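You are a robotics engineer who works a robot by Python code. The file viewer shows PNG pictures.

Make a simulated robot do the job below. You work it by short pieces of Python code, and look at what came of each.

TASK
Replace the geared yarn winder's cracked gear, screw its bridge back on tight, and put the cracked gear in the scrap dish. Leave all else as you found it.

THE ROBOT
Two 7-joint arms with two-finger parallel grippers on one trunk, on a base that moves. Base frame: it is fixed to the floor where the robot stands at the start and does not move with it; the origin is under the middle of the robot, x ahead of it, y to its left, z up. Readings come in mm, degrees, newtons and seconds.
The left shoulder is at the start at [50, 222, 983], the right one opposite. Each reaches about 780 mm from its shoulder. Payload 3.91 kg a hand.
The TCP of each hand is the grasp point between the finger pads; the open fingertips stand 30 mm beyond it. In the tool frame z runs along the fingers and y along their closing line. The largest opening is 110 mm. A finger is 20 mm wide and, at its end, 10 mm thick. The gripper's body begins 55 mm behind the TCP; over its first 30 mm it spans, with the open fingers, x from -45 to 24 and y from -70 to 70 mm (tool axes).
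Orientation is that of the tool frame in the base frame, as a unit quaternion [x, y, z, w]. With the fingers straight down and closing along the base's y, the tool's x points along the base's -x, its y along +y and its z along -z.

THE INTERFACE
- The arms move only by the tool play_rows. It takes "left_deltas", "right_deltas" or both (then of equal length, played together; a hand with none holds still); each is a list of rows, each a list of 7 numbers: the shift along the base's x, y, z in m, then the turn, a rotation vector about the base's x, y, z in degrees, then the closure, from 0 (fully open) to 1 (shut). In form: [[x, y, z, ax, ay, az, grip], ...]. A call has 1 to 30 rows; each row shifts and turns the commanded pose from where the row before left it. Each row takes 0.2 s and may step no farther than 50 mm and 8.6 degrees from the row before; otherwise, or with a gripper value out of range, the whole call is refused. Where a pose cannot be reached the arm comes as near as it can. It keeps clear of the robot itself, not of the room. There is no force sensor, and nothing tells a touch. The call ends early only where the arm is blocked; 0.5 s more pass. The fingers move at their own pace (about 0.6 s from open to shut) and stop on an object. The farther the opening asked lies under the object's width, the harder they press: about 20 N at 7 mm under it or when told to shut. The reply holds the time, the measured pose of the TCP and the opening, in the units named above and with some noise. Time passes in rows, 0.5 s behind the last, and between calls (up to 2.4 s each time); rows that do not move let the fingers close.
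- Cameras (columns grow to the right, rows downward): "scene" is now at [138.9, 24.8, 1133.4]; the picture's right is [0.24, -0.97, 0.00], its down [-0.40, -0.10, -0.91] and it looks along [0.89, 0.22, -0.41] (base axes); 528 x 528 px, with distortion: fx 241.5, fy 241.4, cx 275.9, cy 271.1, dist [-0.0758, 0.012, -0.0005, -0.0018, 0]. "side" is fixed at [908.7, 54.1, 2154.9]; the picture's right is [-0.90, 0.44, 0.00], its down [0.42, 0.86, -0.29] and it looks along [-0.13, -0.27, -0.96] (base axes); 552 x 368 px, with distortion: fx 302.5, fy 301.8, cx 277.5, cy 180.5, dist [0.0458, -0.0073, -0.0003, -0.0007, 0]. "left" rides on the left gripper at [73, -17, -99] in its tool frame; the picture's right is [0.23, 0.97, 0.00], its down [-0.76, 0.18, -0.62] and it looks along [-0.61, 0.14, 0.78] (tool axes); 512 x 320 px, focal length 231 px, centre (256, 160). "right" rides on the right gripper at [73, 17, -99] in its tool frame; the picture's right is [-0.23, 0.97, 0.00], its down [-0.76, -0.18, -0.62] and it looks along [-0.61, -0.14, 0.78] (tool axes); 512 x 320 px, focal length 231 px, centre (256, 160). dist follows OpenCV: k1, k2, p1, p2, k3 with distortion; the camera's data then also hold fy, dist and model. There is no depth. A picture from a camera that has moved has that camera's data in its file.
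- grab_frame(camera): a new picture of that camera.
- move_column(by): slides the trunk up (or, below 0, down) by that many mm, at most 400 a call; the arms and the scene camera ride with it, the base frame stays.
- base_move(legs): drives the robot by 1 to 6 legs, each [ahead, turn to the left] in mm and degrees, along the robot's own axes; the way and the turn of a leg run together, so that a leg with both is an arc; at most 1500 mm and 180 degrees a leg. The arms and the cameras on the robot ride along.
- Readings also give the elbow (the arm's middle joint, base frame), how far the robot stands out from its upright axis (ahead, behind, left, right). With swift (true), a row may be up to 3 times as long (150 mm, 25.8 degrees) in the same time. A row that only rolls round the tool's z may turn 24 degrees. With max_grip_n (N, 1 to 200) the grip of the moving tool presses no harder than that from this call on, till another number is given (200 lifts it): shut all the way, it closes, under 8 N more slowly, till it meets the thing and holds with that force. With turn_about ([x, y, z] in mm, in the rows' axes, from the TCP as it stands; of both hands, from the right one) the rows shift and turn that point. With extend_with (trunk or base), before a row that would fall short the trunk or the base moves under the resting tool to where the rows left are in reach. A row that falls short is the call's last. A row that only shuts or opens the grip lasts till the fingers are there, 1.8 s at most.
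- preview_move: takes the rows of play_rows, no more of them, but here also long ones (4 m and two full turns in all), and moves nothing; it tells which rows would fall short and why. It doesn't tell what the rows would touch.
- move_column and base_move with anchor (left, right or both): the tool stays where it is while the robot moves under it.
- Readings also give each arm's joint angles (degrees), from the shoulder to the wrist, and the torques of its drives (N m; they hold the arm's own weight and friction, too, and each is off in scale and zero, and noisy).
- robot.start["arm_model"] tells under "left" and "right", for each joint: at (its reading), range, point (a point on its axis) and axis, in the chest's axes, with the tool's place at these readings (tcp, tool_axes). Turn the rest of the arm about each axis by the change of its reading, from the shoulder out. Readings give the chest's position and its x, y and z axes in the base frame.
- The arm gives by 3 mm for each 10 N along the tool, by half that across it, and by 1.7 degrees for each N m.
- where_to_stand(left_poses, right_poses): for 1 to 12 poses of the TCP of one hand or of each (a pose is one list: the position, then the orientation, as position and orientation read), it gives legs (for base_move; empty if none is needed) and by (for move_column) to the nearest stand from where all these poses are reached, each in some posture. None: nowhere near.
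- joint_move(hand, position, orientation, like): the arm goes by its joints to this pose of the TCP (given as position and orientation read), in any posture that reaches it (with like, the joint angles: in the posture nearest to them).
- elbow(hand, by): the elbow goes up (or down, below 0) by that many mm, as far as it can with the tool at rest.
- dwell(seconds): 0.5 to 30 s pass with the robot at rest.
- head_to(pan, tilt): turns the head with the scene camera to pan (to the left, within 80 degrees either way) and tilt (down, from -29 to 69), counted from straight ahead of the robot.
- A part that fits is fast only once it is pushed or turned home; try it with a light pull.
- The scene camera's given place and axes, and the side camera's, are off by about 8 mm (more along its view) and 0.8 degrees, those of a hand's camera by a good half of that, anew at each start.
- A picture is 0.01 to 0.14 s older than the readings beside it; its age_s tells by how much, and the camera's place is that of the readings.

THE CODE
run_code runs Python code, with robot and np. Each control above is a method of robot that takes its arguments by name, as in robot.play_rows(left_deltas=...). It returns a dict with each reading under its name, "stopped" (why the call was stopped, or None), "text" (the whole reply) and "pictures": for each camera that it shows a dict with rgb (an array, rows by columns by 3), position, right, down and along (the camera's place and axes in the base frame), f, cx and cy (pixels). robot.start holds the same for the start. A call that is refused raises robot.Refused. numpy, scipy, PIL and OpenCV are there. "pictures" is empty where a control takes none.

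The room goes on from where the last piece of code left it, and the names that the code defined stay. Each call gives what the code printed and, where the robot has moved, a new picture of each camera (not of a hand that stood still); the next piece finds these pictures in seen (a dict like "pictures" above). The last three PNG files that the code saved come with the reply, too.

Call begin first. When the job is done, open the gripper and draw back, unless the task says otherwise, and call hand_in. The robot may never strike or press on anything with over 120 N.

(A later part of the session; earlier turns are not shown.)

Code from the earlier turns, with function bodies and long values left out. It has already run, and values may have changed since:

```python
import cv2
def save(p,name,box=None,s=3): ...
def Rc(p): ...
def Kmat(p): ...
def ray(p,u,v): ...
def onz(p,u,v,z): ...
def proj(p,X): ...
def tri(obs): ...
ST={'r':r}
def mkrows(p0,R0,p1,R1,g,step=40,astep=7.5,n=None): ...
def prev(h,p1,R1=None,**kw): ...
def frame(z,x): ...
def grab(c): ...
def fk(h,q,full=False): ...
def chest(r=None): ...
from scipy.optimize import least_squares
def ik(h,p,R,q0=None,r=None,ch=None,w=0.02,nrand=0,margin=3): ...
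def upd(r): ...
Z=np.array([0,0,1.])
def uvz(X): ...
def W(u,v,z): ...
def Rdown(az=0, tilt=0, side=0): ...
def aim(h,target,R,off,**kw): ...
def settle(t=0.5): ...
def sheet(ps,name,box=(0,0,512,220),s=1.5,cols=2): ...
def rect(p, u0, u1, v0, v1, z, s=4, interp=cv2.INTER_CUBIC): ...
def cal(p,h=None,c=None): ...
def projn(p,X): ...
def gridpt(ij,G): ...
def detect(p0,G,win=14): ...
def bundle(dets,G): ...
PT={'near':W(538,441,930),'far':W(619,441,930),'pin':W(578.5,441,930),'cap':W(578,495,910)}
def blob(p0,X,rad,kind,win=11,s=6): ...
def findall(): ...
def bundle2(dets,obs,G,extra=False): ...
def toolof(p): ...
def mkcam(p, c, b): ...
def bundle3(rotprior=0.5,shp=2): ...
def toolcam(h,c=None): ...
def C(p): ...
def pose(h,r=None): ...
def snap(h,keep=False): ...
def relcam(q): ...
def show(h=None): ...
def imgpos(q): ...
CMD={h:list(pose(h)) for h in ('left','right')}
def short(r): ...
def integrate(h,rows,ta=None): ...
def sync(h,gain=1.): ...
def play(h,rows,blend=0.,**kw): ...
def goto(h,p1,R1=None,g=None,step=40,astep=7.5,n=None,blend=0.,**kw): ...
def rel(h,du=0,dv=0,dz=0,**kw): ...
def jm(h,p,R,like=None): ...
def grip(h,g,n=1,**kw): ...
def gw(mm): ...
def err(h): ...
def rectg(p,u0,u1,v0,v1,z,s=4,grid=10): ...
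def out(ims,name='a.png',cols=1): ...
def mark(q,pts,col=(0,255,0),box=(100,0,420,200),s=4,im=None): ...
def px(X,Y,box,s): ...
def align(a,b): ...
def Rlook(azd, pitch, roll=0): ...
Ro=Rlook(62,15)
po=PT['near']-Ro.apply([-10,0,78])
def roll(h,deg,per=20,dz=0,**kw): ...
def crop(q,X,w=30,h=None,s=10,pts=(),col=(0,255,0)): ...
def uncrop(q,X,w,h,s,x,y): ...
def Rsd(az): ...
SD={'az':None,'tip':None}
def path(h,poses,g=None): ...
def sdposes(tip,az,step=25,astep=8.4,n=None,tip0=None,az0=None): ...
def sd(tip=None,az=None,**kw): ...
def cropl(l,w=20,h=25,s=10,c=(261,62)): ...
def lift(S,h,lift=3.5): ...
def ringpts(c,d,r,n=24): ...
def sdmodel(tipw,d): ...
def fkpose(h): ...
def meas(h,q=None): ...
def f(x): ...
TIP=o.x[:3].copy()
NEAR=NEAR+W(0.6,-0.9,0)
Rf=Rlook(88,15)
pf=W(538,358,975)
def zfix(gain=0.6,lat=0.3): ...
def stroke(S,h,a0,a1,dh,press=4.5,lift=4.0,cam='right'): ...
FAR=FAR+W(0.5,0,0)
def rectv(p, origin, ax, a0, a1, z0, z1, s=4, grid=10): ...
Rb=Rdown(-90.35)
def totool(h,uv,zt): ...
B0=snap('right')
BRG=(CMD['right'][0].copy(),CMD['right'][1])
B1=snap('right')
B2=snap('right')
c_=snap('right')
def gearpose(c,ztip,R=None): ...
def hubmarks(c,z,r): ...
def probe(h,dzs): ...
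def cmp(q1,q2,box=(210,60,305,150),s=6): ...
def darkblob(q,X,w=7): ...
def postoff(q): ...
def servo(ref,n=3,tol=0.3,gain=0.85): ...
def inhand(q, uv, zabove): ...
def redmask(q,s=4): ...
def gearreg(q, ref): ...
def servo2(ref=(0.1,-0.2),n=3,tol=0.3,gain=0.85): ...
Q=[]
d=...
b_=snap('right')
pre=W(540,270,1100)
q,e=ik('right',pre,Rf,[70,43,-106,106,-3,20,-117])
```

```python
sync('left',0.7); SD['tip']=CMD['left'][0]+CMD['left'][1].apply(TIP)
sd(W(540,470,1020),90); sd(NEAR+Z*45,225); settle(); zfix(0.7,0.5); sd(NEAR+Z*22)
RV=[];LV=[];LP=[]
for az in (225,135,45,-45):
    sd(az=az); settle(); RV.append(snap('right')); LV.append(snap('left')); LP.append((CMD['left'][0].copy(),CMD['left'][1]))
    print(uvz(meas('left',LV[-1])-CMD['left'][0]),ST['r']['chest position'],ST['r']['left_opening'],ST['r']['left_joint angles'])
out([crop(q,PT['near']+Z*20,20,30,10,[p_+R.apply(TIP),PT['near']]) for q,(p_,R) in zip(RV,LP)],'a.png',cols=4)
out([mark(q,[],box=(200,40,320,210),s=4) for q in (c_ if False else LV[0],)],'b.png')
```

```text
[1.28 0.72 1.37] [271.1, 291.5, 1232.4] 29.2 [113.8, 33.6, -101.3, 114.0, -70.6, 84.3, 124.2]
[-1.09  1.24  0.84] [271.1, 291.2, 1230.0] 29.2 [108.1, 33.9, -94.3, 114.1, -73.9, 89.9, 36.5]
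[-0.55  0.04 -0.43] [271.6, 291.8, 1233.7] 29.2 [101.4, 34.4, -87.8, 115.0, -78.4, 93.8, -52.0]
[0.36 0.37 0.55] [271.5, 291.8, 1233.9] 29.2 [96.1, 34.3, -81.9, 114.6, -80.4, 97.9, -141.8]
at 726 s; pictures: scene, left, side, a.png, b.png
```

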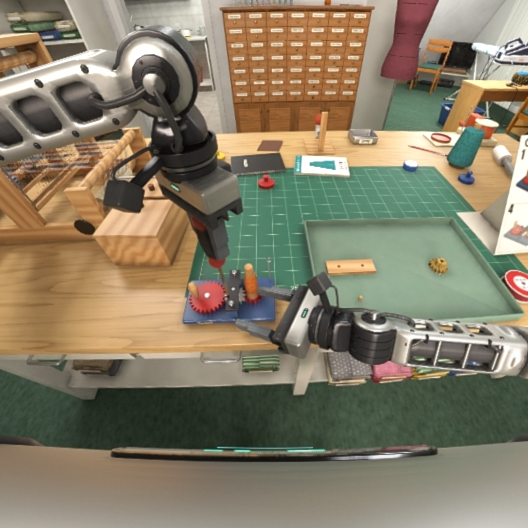

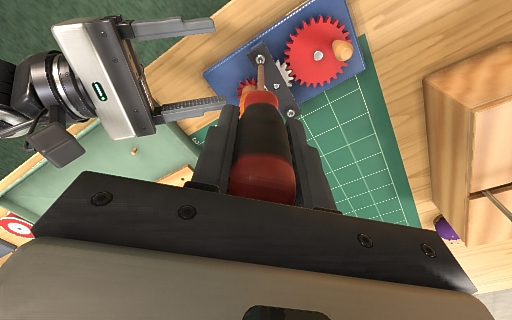

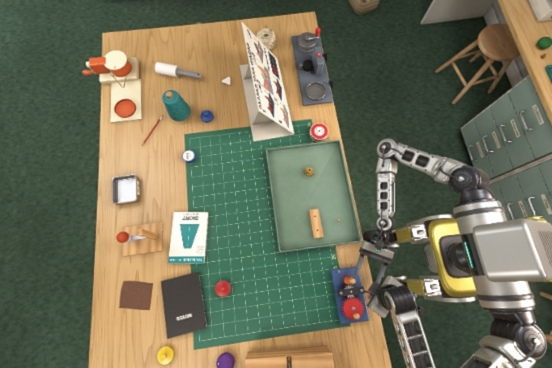

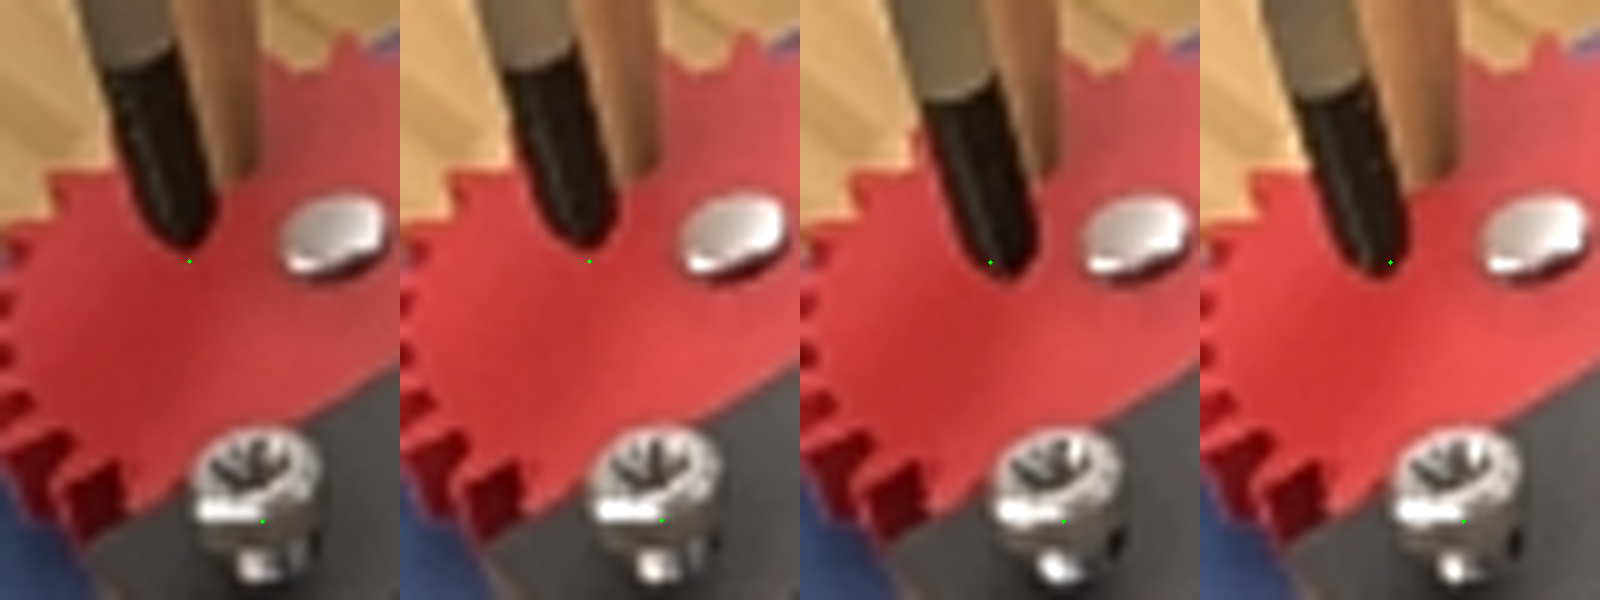

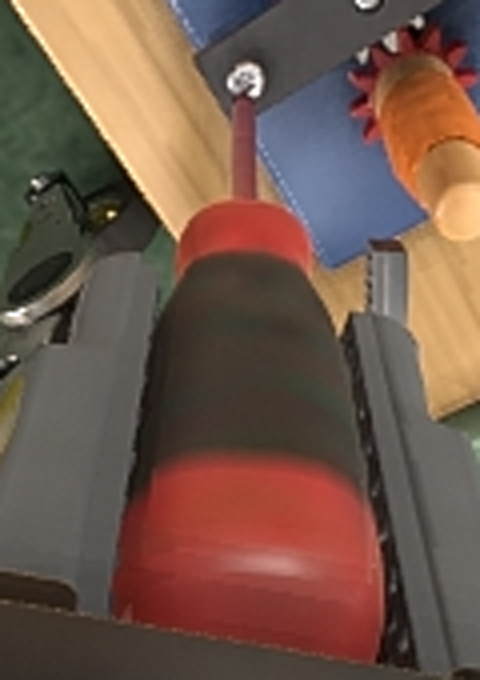

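```python
tips=[uncrop(q,PT['near']+Z*20,20,30,10,*xy) for q,xy in zip(RV,[(188,252),(187,250),(206,282),(183,281)])]
dev=[W(1.28,.72,1.37),W(-1.09,1.24,.84),W(-.55,.04,-.43),W(.36,.37,.55)]
def f(x):
    r=[]
    for q,(p_,R),t,dv in zip(RV,LP,tips,dev): r+=list(projn(q,p_+0.6*dv+R.apply(x[:3])+x[3:6])[0]-t)
    return np.r_[r,(x[3:6]-W(-0.3,-2.6,0))*0.5,(x[:2]-TIP[:2])*0.7]
o=least_squares(f,np.r_[TIP,0,0,0]); print(TIP,o.x[:3],uvz(o.x[3:]),o.fun)
TIP[:2]=o.x[:2]; SH=TIP/np.linalg.norm(TIP)
dd=W(0,0.5,0.4); CMD['left'][0]=CMD['left'][0]+dd
NEAR=PT['near']+W(0.4,2.0,0)
hN=4.4; RV=[]
for i in range(3):
    qs=stroke(NEAR,hN,230,-45,-0.55,press=4.5)
    if qs is None: break
    hN-=0.55; RV+=qs
    if ST['r']['left_opening']<28.8: break
out([crop(q,PT['near']+Z*8,18,25,8,[PT['near']+Z*k for k in (0,2,4,6)]) for q in RV],'a.png',cols=3)
```

```text
[  1.37   1.04 161.69] [  1.82  -0.06 160.98] [-0.8  -2.43  0.01] [-0.35 -0.08  0.2   0.58 -0.02 -0.04  0.26 -0.48 -0.21  0.16  0.    0.31 -0.77]
h 3.9 free dz -0.3 pressed [0.31 0.01 2.39] [-0.11  0.13 -0.14] [6.5, -0.01, 4.68, -1.08, -0.01, 0.27, 0.01] 29.2 1231.8
h 3.3 free dz 0.3 pressed [-0.3  -0.09  2.33] [-0.33  0.18 -0.46] [6.7, 0.13, 4.88, -0.63, -0.02, 0.13, 0.02] 29.2 1232.5
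h 2.8 free dz -0.4 pressed [-0.39  0.2   1.12] [-0.47  0.1  -0.2 ] [7.24, -0.07, 5.29, -0.63, 0.01, 0.32, -0.03] 29.2 1233.2
at 775 s; pictures: scene, left, side, a.png
```

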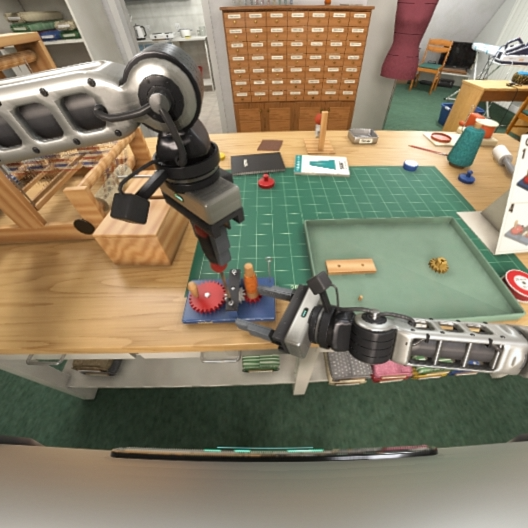

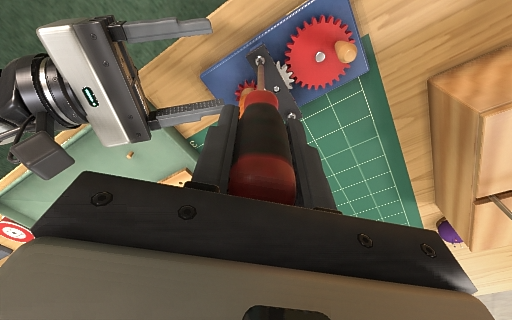

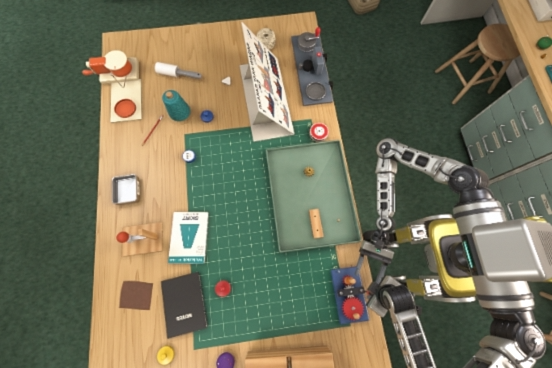

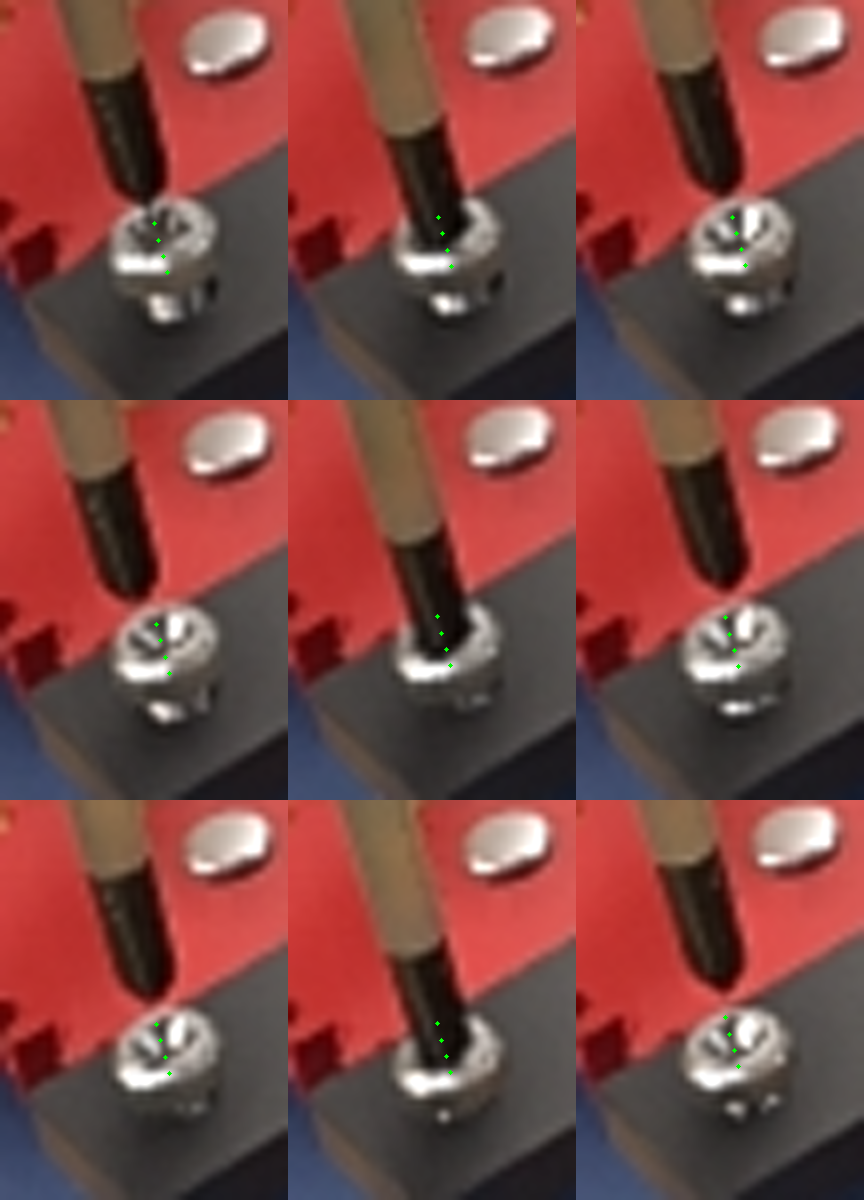

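```python
RV=[]; NEAR=NEAR+W(0.4,-0.3,0)
for i in range(2):
    qs=stroke(NEAR,hN,230,-45,-0.6,press=4.8)
    if qs is None: break
    hN-=0.6; RV+=qs
    if ST['r']['left_opening']<28.8: break
out([crop(q,PT['near']+Z*8,18,25,8,[PT['near']+Z*k for k in (0,2,4,6)]) for q in RV],'a.png',cols=3)
hF=4.2
sd(NEAR+Z*20); sd(FAR+Z*20,45); zfix(0.7,0.5); sd(FAR+Z*(hF+4.0))
goto('right',po-Ro.apply([0,0,30]),Ro,g=gw(10))
goto('right',pf-Rf.apply([0,0,20]),Rf,blend=0.3); goto('right',pf,Rf,blend=0.3); show('right')
RV=[];LV=[]
for az in (45,135,225):
    sd(az=az); settle(); RV.append(snap('right')); LV.append(snap('left')); print(uvz(meas('left',LV[-1])-CMD['left'][0]),ST['r']['chest position'],ST['r']['left_joint angles'])
out([crop(q,PT['far']+Z*9,20,25,10,[PT['far']+Z*k for k in (0,2,4)]) for q,l in zip(RV,LV)]+[cropl(l) for l in LV],'b.png',cols=3)
```

```text
h 2.2 free dz 2.2 pressed [-1.03  0.89  2.36] [-0.36  0.07 -0.3 ] [6.52, 0.13, 5.07, -0.79, -0.07, 0.25, 0.03] 29.2 1232.6
h 1.6 free dz -0.5 pressed [0.03 0.52 2.39] [-0.19  0.27 -0.14] [7.16, 0.63, 5.84, -1.32, -0.04, 0.02, 0.0] 29.2 1235.3
right [538.86 358.02 974.44] x [0.011, 0.256, 0.967] z [0.034, 0.966, -0.256] open 9.1 q [67.5, 43.4, -103.6, 105.2, -7.9, 21.3, -113.9]
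[0.79 0.79 0.13] [270.5, 291.1, 1233.0] [103.7, 29.1, -96.3, 96.1, -78.4, 89.5, -67.1]
[ 0.25 -0.48  1.03] [271.0, 291.5, 1232.1] [109.2, 28.1, -103.1, 95.4, -73.1, 85.2, 21.2]
[-0.19  2.06  0.22] [271.1, 291.5, 1232.4] [115.8, 27.1, -112.0, 96.0, -67.3, 78.6, 109.0]
at 821 s; pictures: scene, right, left, side, a.png, b.png
```

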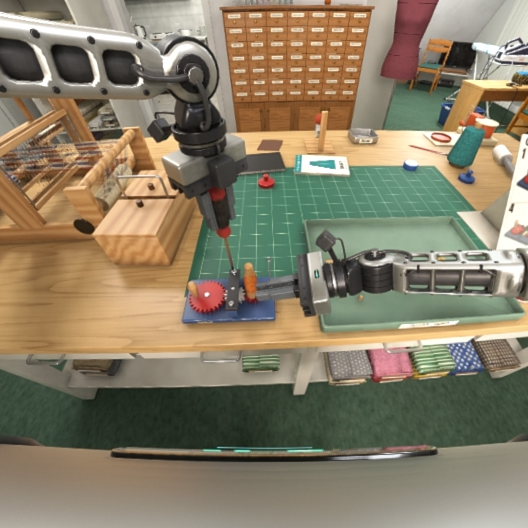

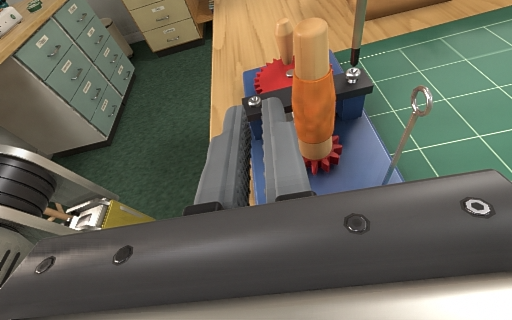

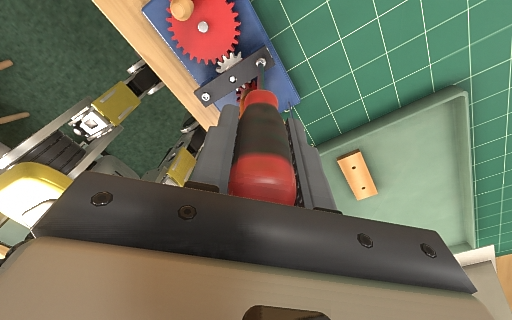

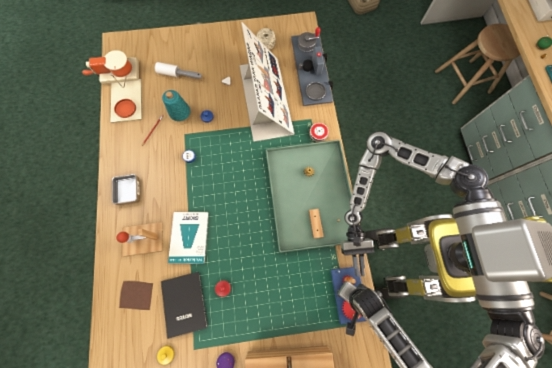

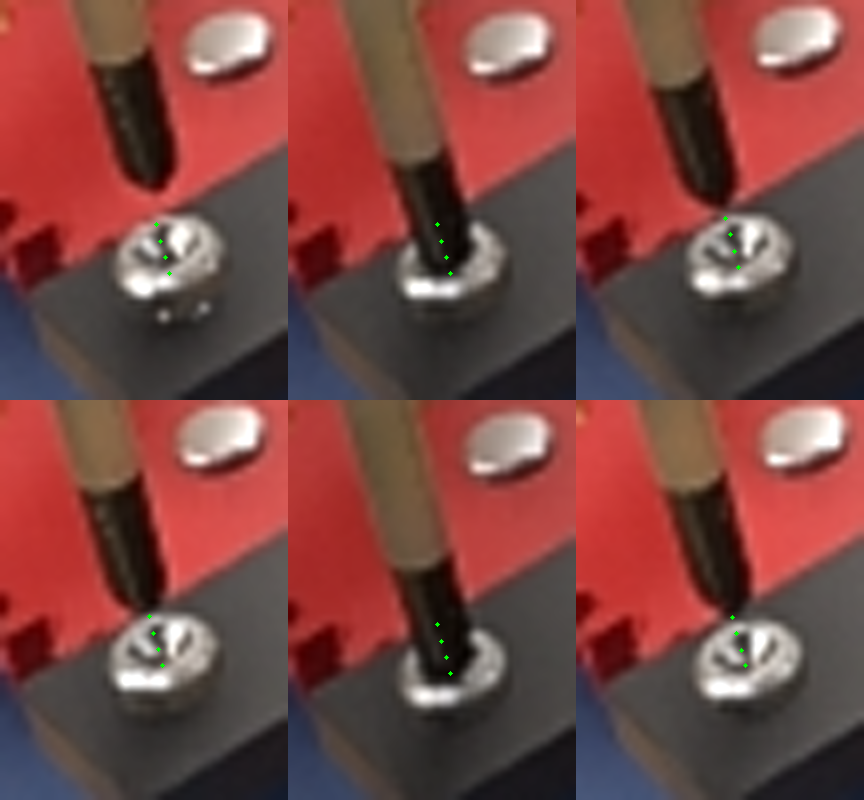

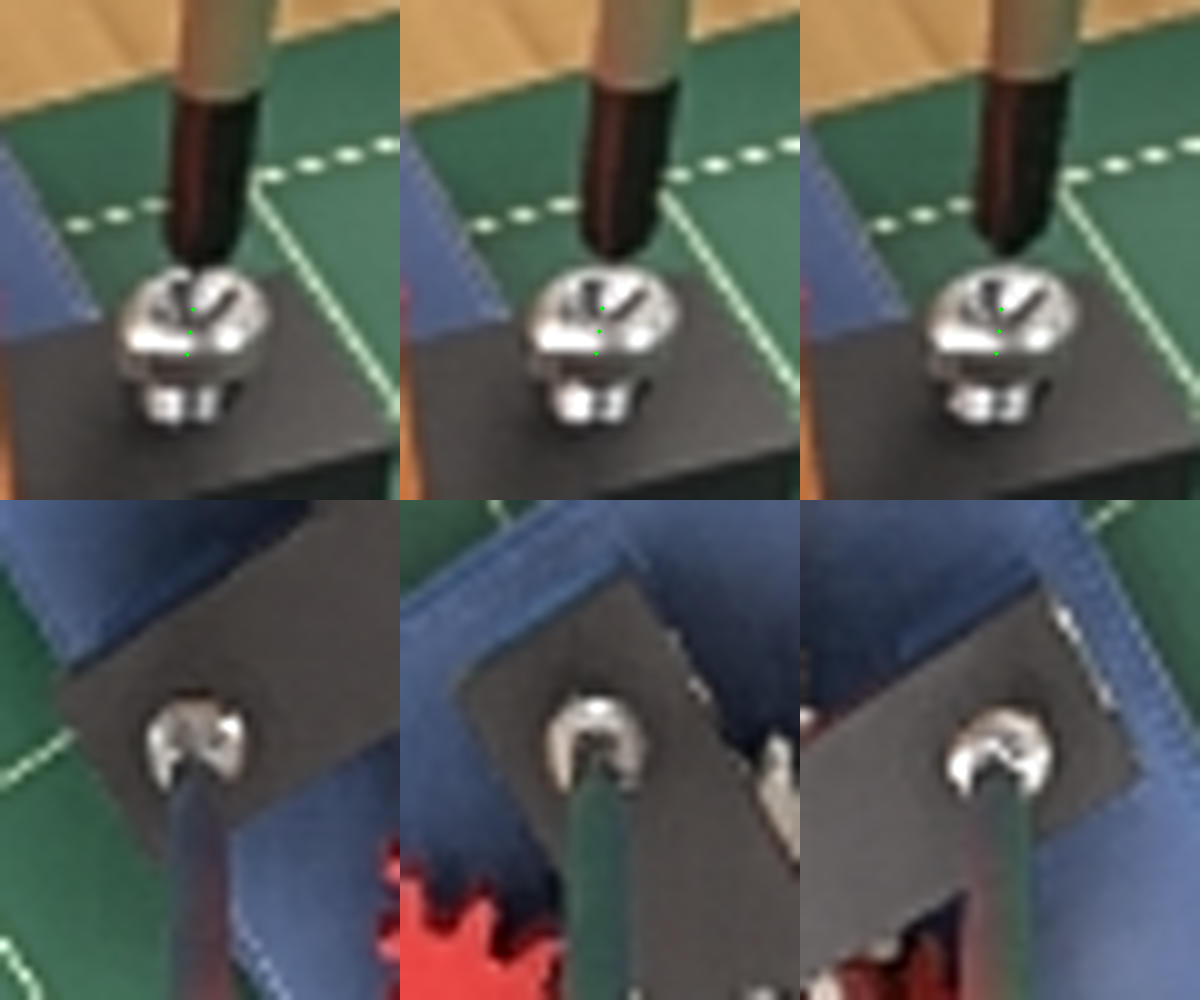

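```python
RV=[]
for i in range(5):
    qs=stroke(FAR,hF,230,-45,-0.58,press=4.0)
    if qs is None: break
    hF-=0.58; RV+=qs[1:]
    if ST['r']['left_opening']<28.8: break
out([crop(q,PT['far']+Z*6,18,24,8,[PT['far']+Z*k for k in (0,2,4,6)]) for q in RV[0::2]+RV[1::2]],'a.png',cols=5)
```

```text
h 3.6 free dz 0.9 pressed [-0.66 -0.16  1.98] [ 0.03 -0.26 -0.04] [6.96, 0.0, 4.87, -0.71, -0.03, -0.05, -0.03] 29.2 1230.8
h 3.0 free dz -0.4 pressed [-0.32  0.11  1.81] [-0.14  0.02 -0.3 ] [7.46, 0.67, 5.2, -0.66, -0.12, 0.16, 0.0] 29.2 1229.8
h 2.5 free dz 0.2 pressed [-0.05  0.03  2.23] [-0.02 -0.01 -0.14] [8.57, 0.01, 5.78, -0.84, 0.0, 0.01, 0.0] 29.2 1230.3
h 1.9 free dz 2.1 pressed [-0.58 -1.39  1.33] [ 0.09 -0.03 -0.14] [7.55, 0.04, 5.49, -0.8, -0.07, -0.03, 0.0] 29.2 1231.1
h 1.3 free dz 1.8 pressed [-0.17 -0.34  1.99] [ 0.36  0.14 -0.2 ] [7.32, -0.25, 4.61, -0.46, 0.01, -0.05, -0.03] 29.2 1232.9
at 894 s; pictures: scene, left, side, a.png
```

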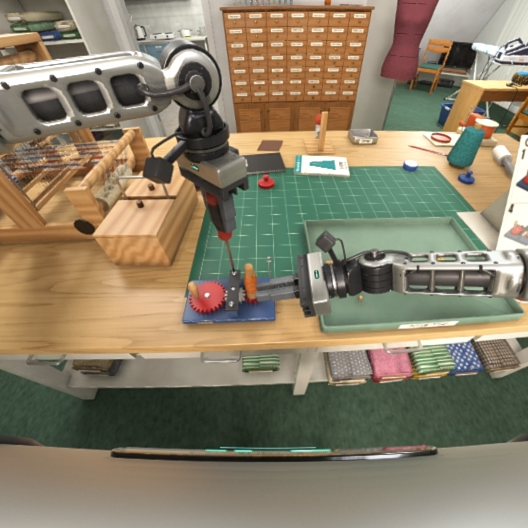

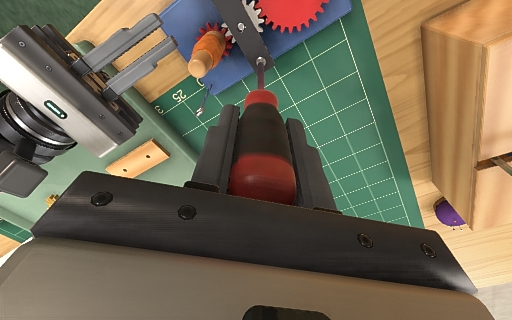

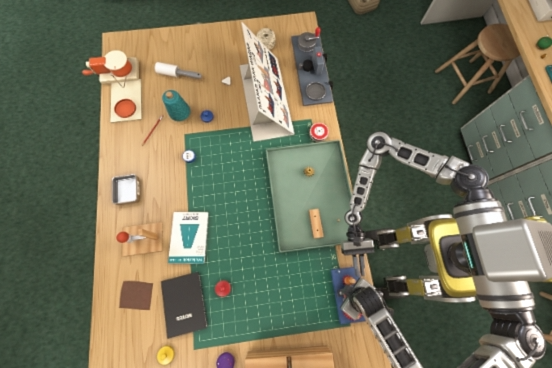

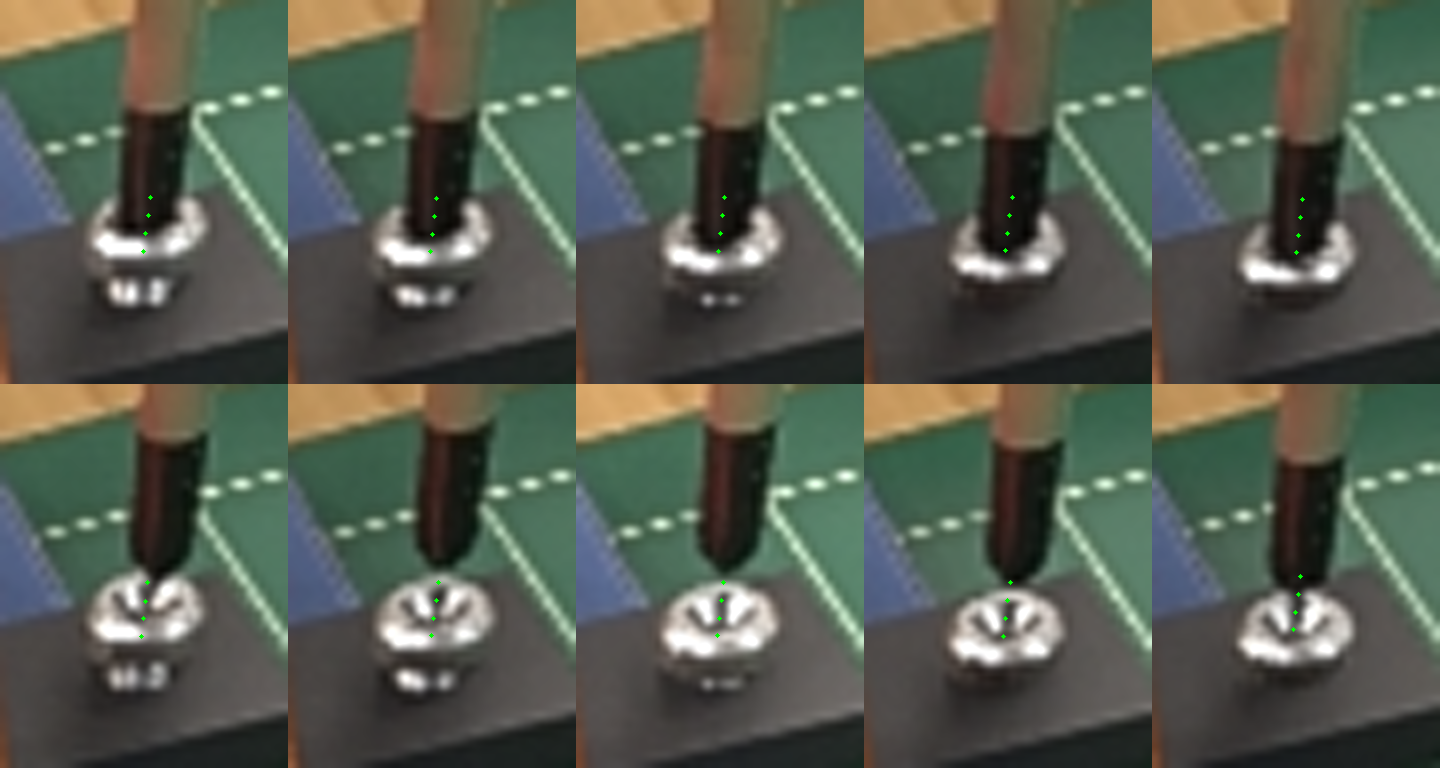

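```python
def shift(q0,q1,X,w=14):
    uv=projn(q0,X)[0]; x,y=int(round(uv[0])),int(round(uv[1]))
    g0=cv2.cvtColor(q0['rgb'],cv2.COLOR_RGB2GRAY).astype(np.float32); g1=cv2.cvtColor(q1['rgb'],cv2.COLOR_RGB2GRAY).astype(np.float32)
    T=g0[y-w:y+w,x-w:x+w]; S=g1[y-w-8:y+w+8,x-w-8:x+w+8]
    m=cv2.matchTemplate(cv2.resize(S,None,fx=4,fy=4,interpolation=cv2.INTER_CUBIC),cv2.resize(T,None,fx=4,fy=4,interpolation=cv2.INTER_CUBIC),cv2.TM_CCOEFF_NORMED)
    _,_,_,loc=cv2.minMaxLoc(m); return np.array(loc)/4-8
def engage(S,h,a0,press):
    sd(S+Z*(h+4),a0); d=zfix(); sd(S+Z*(h+3)); d2=zfix(0.4,0.2)
    ps=sdposes(S+Z*(h+1),a0,n=1)+sdposes(S+Z*(h-press),a0,step=2.5,tip0=S+Z*(h+1))
    r=play('left',path('left',ps)); SD['tip']=S+Z*(h-press); return r
def creep(S,h,a1,press,stepa=12,lim=0.12,watch=None):
    q0=snap('right'); Q=[q0]; a0=SD['az']
    while SD['az']>a1+0.1:
        az=max(a1,SD['az']-stepa); hh=max(0,h-0.8*(a0-az)/360)
        r=sd(S+Z*(hh-press),az); q=snap('right'); Q.append(q); t=r['left_joint torques'][6]; e=err('left')
        sh=shift(q0,q,watch)
        print('az %.0f t7 %.2f lag %.2f dz %.1f open %.1f'%(az,t,e[1][2],e[0][2],r['left_opening']),sh)
        if abs(t)>lim or np.abs(sh).max()>1.4 or abs(r['left_opening']-29.2)>0.6: break
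    return Q,hh
WATCH=W(563,401,905)
engage(FAR,hF,230,4.2); Q,hF=creep(FAR,hF,-45,4.2,watch=WATCH)
out([crop(q,PT['far']+Z*6,18,24,8,[PT['far']+Z*k for k in (0,2,4,6)]) for q in (Q[0],Q[len(Q)//2],Q[-3],Q[-2],Q[-1])],'a.png',cols=5)
```

```text
az 218 t7 -0.03 lag 0.11 dz 1.9 open 29.2 [0. 0.]
az 206 t7 -0.03 lag -0.02 dz 1.1 open 29.2 [0. 0.]
az 194 t7 -0.02 lag 0.06 dz 2.1 open 29.2 [0. 0.]
az 182 t7 -0.04 lag -0.25 dz 2.1 open 29.2 [0. 0.]
az 170 t7 -0.03 lag -0.08 dz 2.2 open 29.2 [0. 0.]
az 158 t7 -0.02 lag 0.06 dz 2.1 open 29.2 [0. 0.]
az 146 t7 -0.03 lag -0.16 dz 2.1 open 29.2 [0. 0.]
az 134 t7 -0.02 lag 0.13 dz 2.0 open 29.2 [0. 0.]
az 122 t7 0.00 lag 0.02 dz 1.9 open 29.2 [0. 0.]
az 110 t7 0.02 lag 0.08 dz 1.9 open 29.2 [0.   0.25]
az 98 t7 -0.02 lag -0.09 dz 1.1 open 29.2 [0. 0.]
az 86 t7 -0.02 lag -0.13 dz 1.1 open 29.2 [0. 0.]
az 74 t7 -0.01 lag -0.31 dz 1.1 open 29.2 [0.25 0.25]
az 62 t7 -0.03 lag -0.27 dz 1.1 open 29.2 [0. 0.]
az 50 t7 -0.06 lag 0.21 dz 1.1 open 29.2 [0. 0.]
az 38 t7 -0.09 lag -0.25 dz 1.9 open 29.2 [0. 0.]
az 26 t7 -0.12 lag 0.33 dz 2.5 open 29.2 [0. 0.]
az 14 t7 -0.15 lag 0.17 dz 2.5 open 29.2 [0.   0.25]
at 917 s; pictures: scene, left, side, a.png
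```

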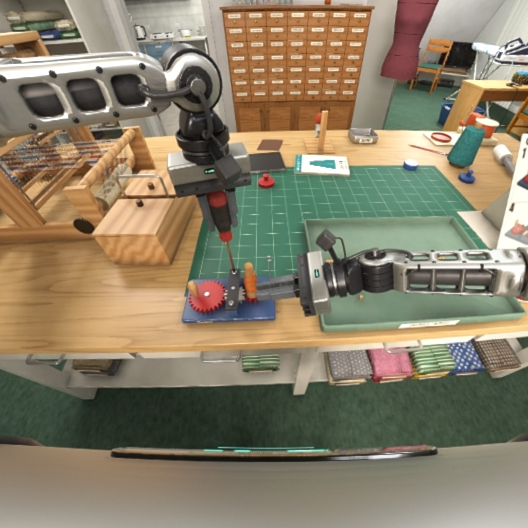

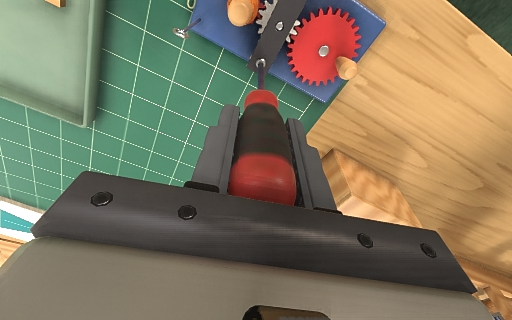

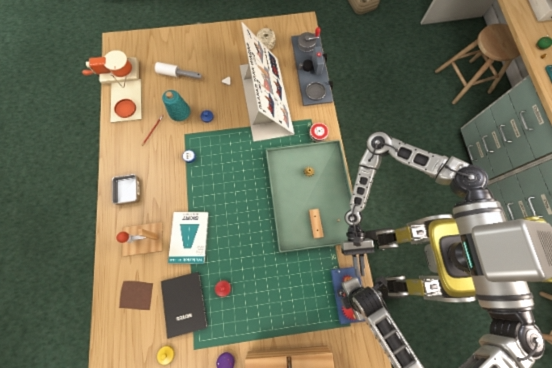

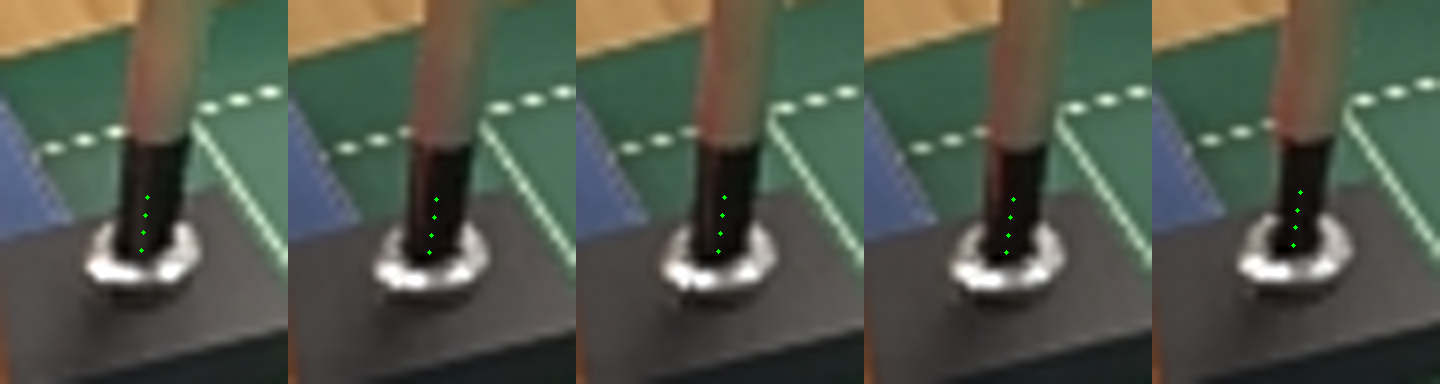

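```python
Q,hF=creep(FAR,0,-56,5.0,stepa=7,lim=0.29,watch=WATCH)
out([crop(q,PT['far']+Z*6,18,24,8,[PT['far']+Z*k for k in (0,2,4,6)]) for q in (Q[0],Q[len(Q)//2],Q[-2],Q[-1])],'a.png',cols=4)
```

```text
az 7 t7 -0.19 lag 0.05 dz 4.3 open 29.2 [ 0.   -0.25]
az 0 t7 -0.15 lag 0.36 dz 3.1 open 29.2 [ 0.   -0.25]
az -7 t7 -0.19 lag 0.23 dz 3.1 open 29.2 [ 0.   -0.25]
az -14 t7 -0.18 lag 0.36 dz 3.2 open 29.2 [ 0.   -0.25]
az -21 t7 -0.25 lag 0.29 dz 3.2 open 29.2 [0. 0.]
az -28 t7 -0.22 lag 0.25 dz 3.2 open 29.2 [0. 0.]
az -35 t7 -0.22 lag 0.48 dz 3.2 open 29.2 [0. 0.]
az -42 t7 -0.24 lag 0.40 dz 3.5 open 29.2 [ 0.   -0.25]
az -49 t7 -0.29 lag 0.56 dz 3.5 open 29.2 [0. 0.]
az -56 t7 -0.28 lag 0.72 dz 3.4 open 29.2 [ 0.   -0.25]
at 923 s; pictures: scene, left, side, a.png
```

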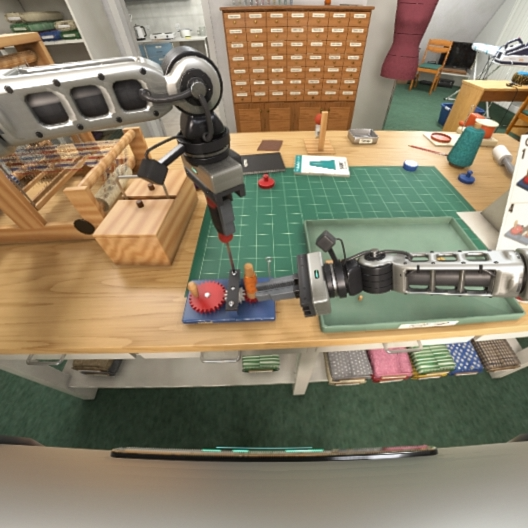

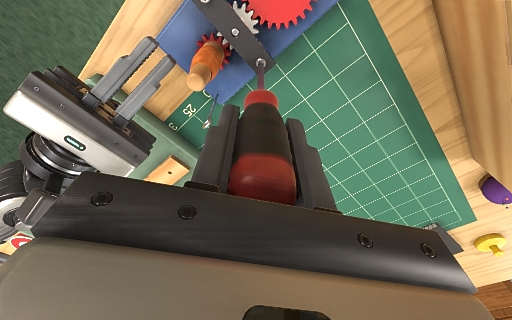

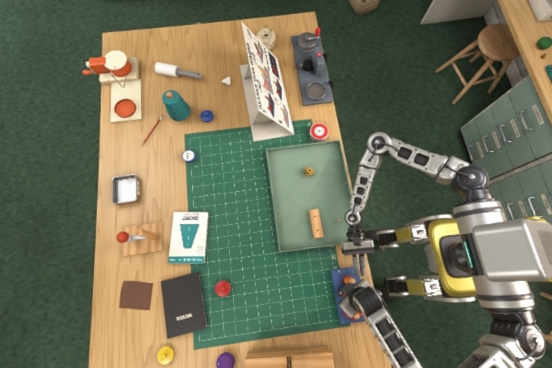

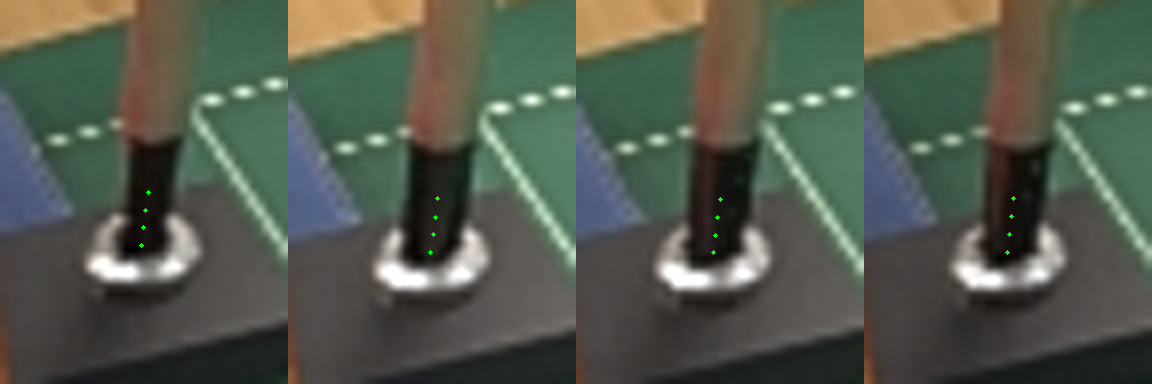

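```python
for az in (-54,-51,-48,-45,-42):
    r=sd(az=az); ts=[r['left_joint torques'][6]]+[upd(robot.dwell(seconds=0.5))['left_joint torques'][6] for i in range(2)]
    print(az,ts,err('left')[1][2].round(2))
    if np.mean(ts)>0.12: break
```

```text
-54 [-0.05, 0.02, 0.0] -0.29
-51 [0.05, 0.0, 0.02] -0.34
-48 [0.06, 0.04, 0.04] -0.28
-45 [0.05, 0.01, 0.03] -0.55
-42 [0.27, 0.2, 0.15] -0.62
at 931 s; pictures: scene, left, side
```

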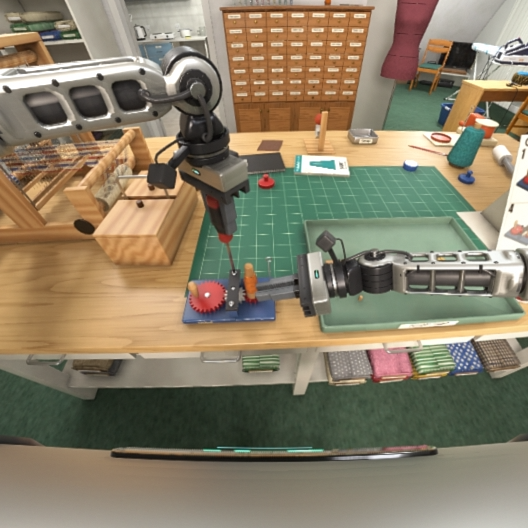

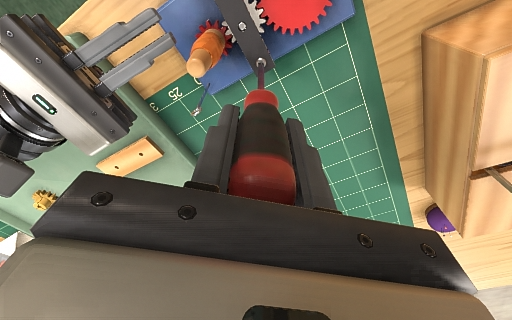

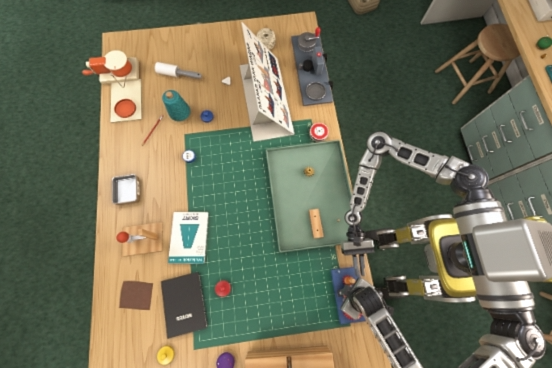

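```python
sd(az=-49); sd(FAR+Z*4,step=3); a=snap('right')
engage(FAR,0,131,5.2)
Q,_=creep(FAR,0,30,5.2,stepa=7,lim=0.395,watch=WATCH)
out([crop(q,PT['far']+Z*6,18,24,8,[PT['far']+Z*k for k in (0,2,4,6)]) for q in (a,Q[0],Q[len(Q)//2],Q[-2],Q[-1])],'a.png',cols=5)
```

```text
az 124 t7 -0.23 lag 0.81 dz 3.7 open 29.2 [ 0.   -0.25]
az 117 t7 -0.32 lag 0.95 dz 3.1 open 29.2 [0. 0.]
az 110 t7 -0.35 lag 0.73 dz 3.1 open 29.2 [ 0.   -0.25]
az 103 t7 -0.36 lag 1.17 dz 3.1 open 29.2 [0. 0.]
az 96 t7 -0.38 lag 0.85 dz 3.1 open 29.2 [0. 0.]
az 89 t7 -0.40 lag 0.91 dz 4.5 open 29.2 [ 0.   -0.25]
at 942 s; pictures: scene, left, side, a.png
```

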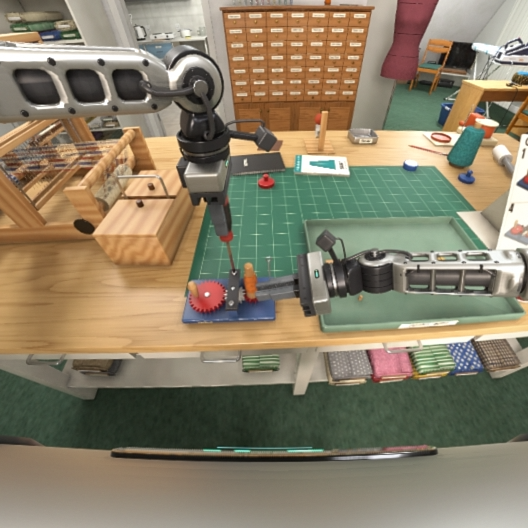

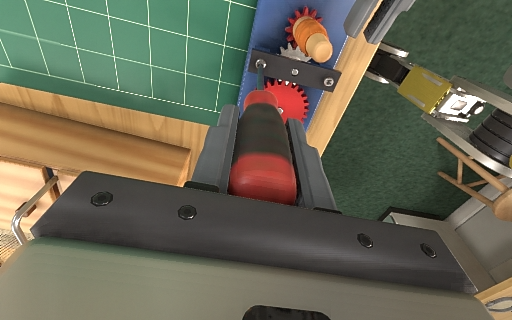

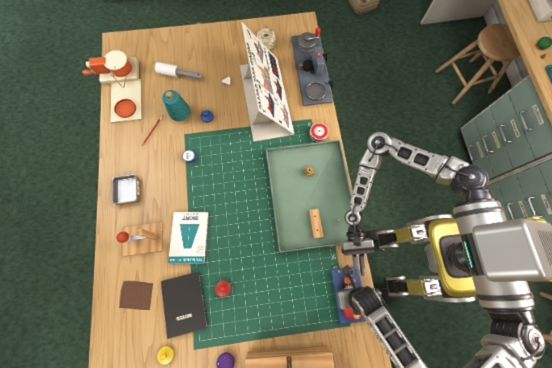

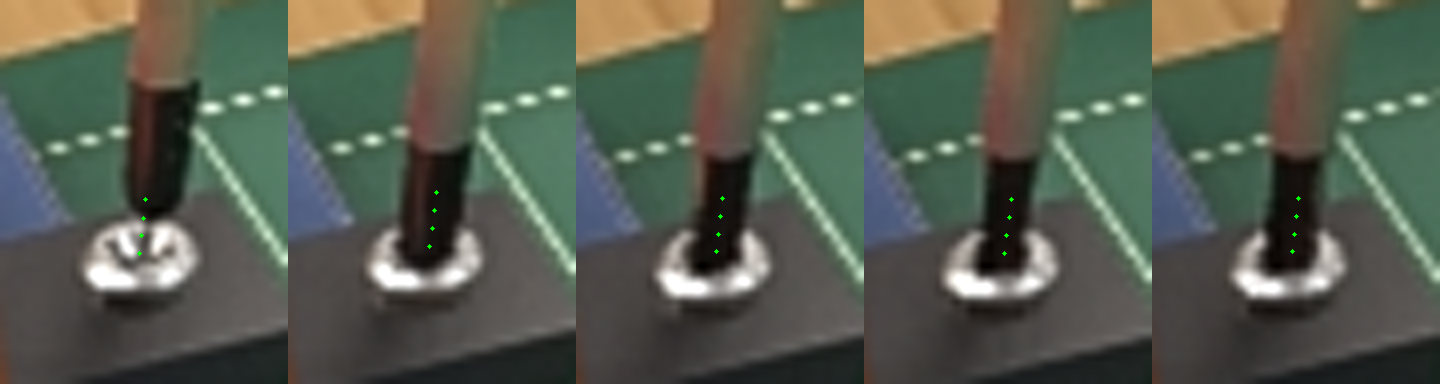

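```python
sd(az=SD['az']+6); sd(FAR+Z*4,step=3); fa=snap('right'); sd(FAR+Z*20)
sd(NEAR+Z*20,160); zfix(0.7,0.5); sd(NEAR+Z*6,230)
goto('right',pf-Rf.apply([0,0,20]),Rf); goto('right',po-Ro.apply([0,0,30]),Ro,blend=0.3); goto('right',po,Ro,g=gw(70),step=20,blend=0.3)
hN=1.3
engage(NEAR,hN,230,4.8); l=snap('left'); print(ST['r']['left_opening'],err('left'))
WATCHN=PT['cap']
Q,hN=creep(NEAR,hN,-46,4.8,stepa=23,lim=0.11,watch=WATCHN)
out([crop(q,PT['near']+Z*6,18,24,8,[PT['near']+Z*k for k in (0,2,4,6)]) for q in (Q[0],Q[len(Q)//2],Q[-2],Q[-1])],'a.png',cols=4)
```

```text
29.2 (array([ 0.59, -0.63,  2.07]), array([ 0.41, -0.05, -0.13]))
az 207 t7 0.05 lag 0.13 dz 2.1 open 29.2 [0.25 0.  ]
az 184 t7 0.01 lag 0.05 dz 2.1 open 29.2 [0. 0.]
az 161 t7 -0.01 lag 0.32 dz 2.0 open 29.2 [ 0.   -0.25]
az 138 t7 -0.01 lag -0.27 dz 2.0 open 29.2 [0. 0.]
az 115 t7 -0.03 lag 0.11 dz 2.0 open 29.2 [0. 0.]
az 92 t7 -0.05 lag -0.21 dz 2.0 open 29.2 [0. 0.]
az 69 t7 -0.09 lag 0.23 dz 2.0 open 29.2 [0. 0.]
az 46 t7 -0.14 lag 0.32 dz 2.1 open 29.2 [0. 0.]
at 961 s; pictures: scene, right, left, side, a.png
```

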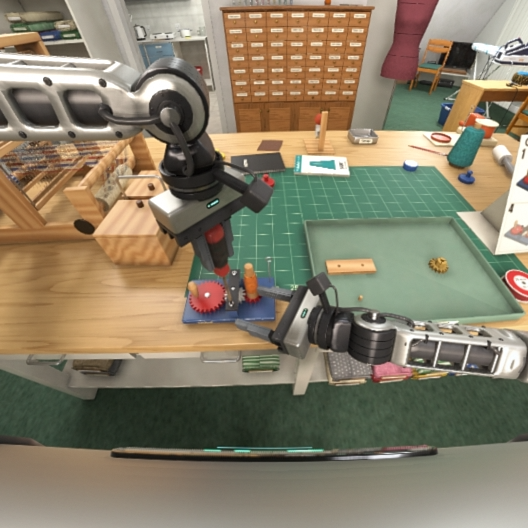

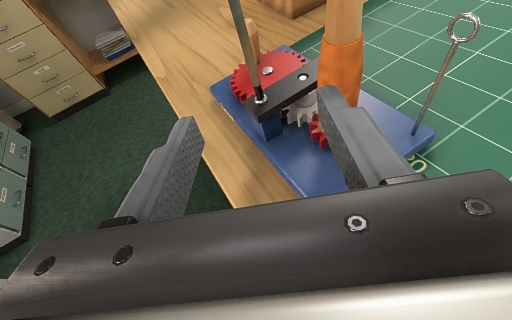

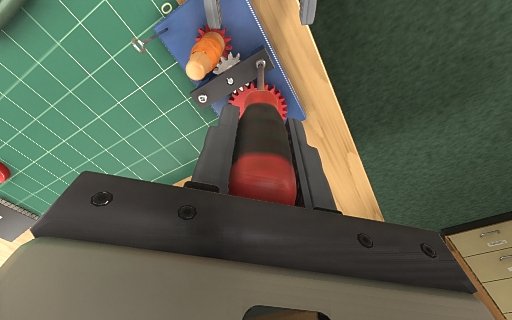

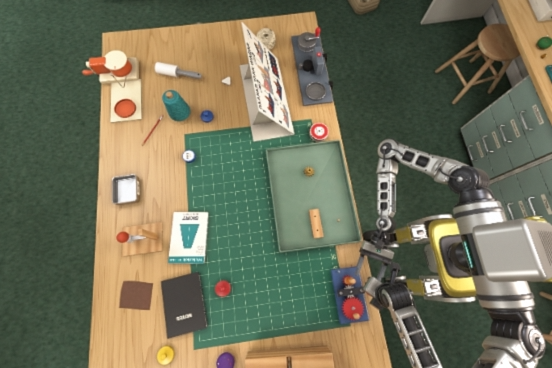

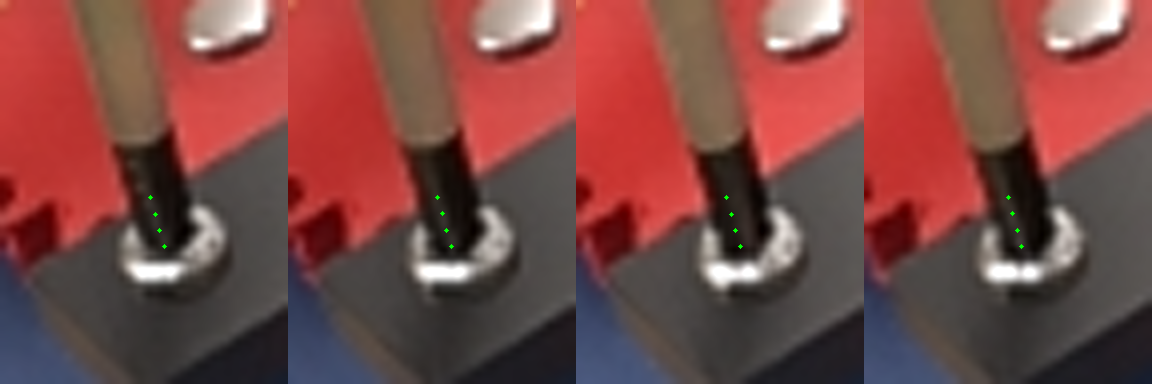

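```python
Q,_=creep(NEAR,0,-58,5.8,stepa=8,lim=0.395,watch=WATCHN); print(ST['r']['left_joint angles'])
out([crop(q,PT['near']+Z*6,18,24,8,[PT['near']+Z*k for k in (0,2,4,6)]) for q in (Q[0],Q[len(Q)//2],Q[-2],Q[-1])],'a.png',cols=4)
```

```text
az 38 t7 -0.13 lag 0.11 dz 3.9 open 29.2 [0.25 0.  ]
az 30 t7 -0.16 lag 0.01 dz 3.9 open 29.2 [0.25 0.  ]
az 22 t7 -0.14 lag 0.09 dz 4.1 open 29.2 [0.25 0.  ]
az 14 t7 -0.16 lag 0.29 dz 4.1 open 29.2 [0.25 0.  ]
az 6 t7 -0.22 lag 0.25 dz 4.1 open 29.2 [0.25 0.  ]
az -2 t7 -0.26 lag 0.49 dz 4.1 open 29.2 [0.25 0.  ]
az -10 t7 -0.23 lag 0.75 dz 4.1 open 29.2 [0.25 0.  ]
az -18 t7 -0.26 lag 0.55 dz 4.1 open 29.2 [0.25 0.  ]
az -26 t7 -0.30 lag 0.51 dz 4.1 open 29.2 [0.25 0.  ]
az -34 t7 -0.31 lag 0.61 dz 4.1 open 29.2 [0.25 0.  ]
az -42 t7 -0.38 lag 0.71 dz 4.1 open 29.2 [ 0.25 -0.25]
az -50 t7 -0.38 lag 0.89 dz 4.1 open 29.2 [0.25 0.  ]
az -58 t7 -0.39 lag 0.68 dz 3.6 open 29.2 [0.25 0.  ]
[103.6, 34.6, -95.0, 115.7, -78.7, 87.2, -155.0]
at 968 s; pictures: scene, left, side, a.png
```

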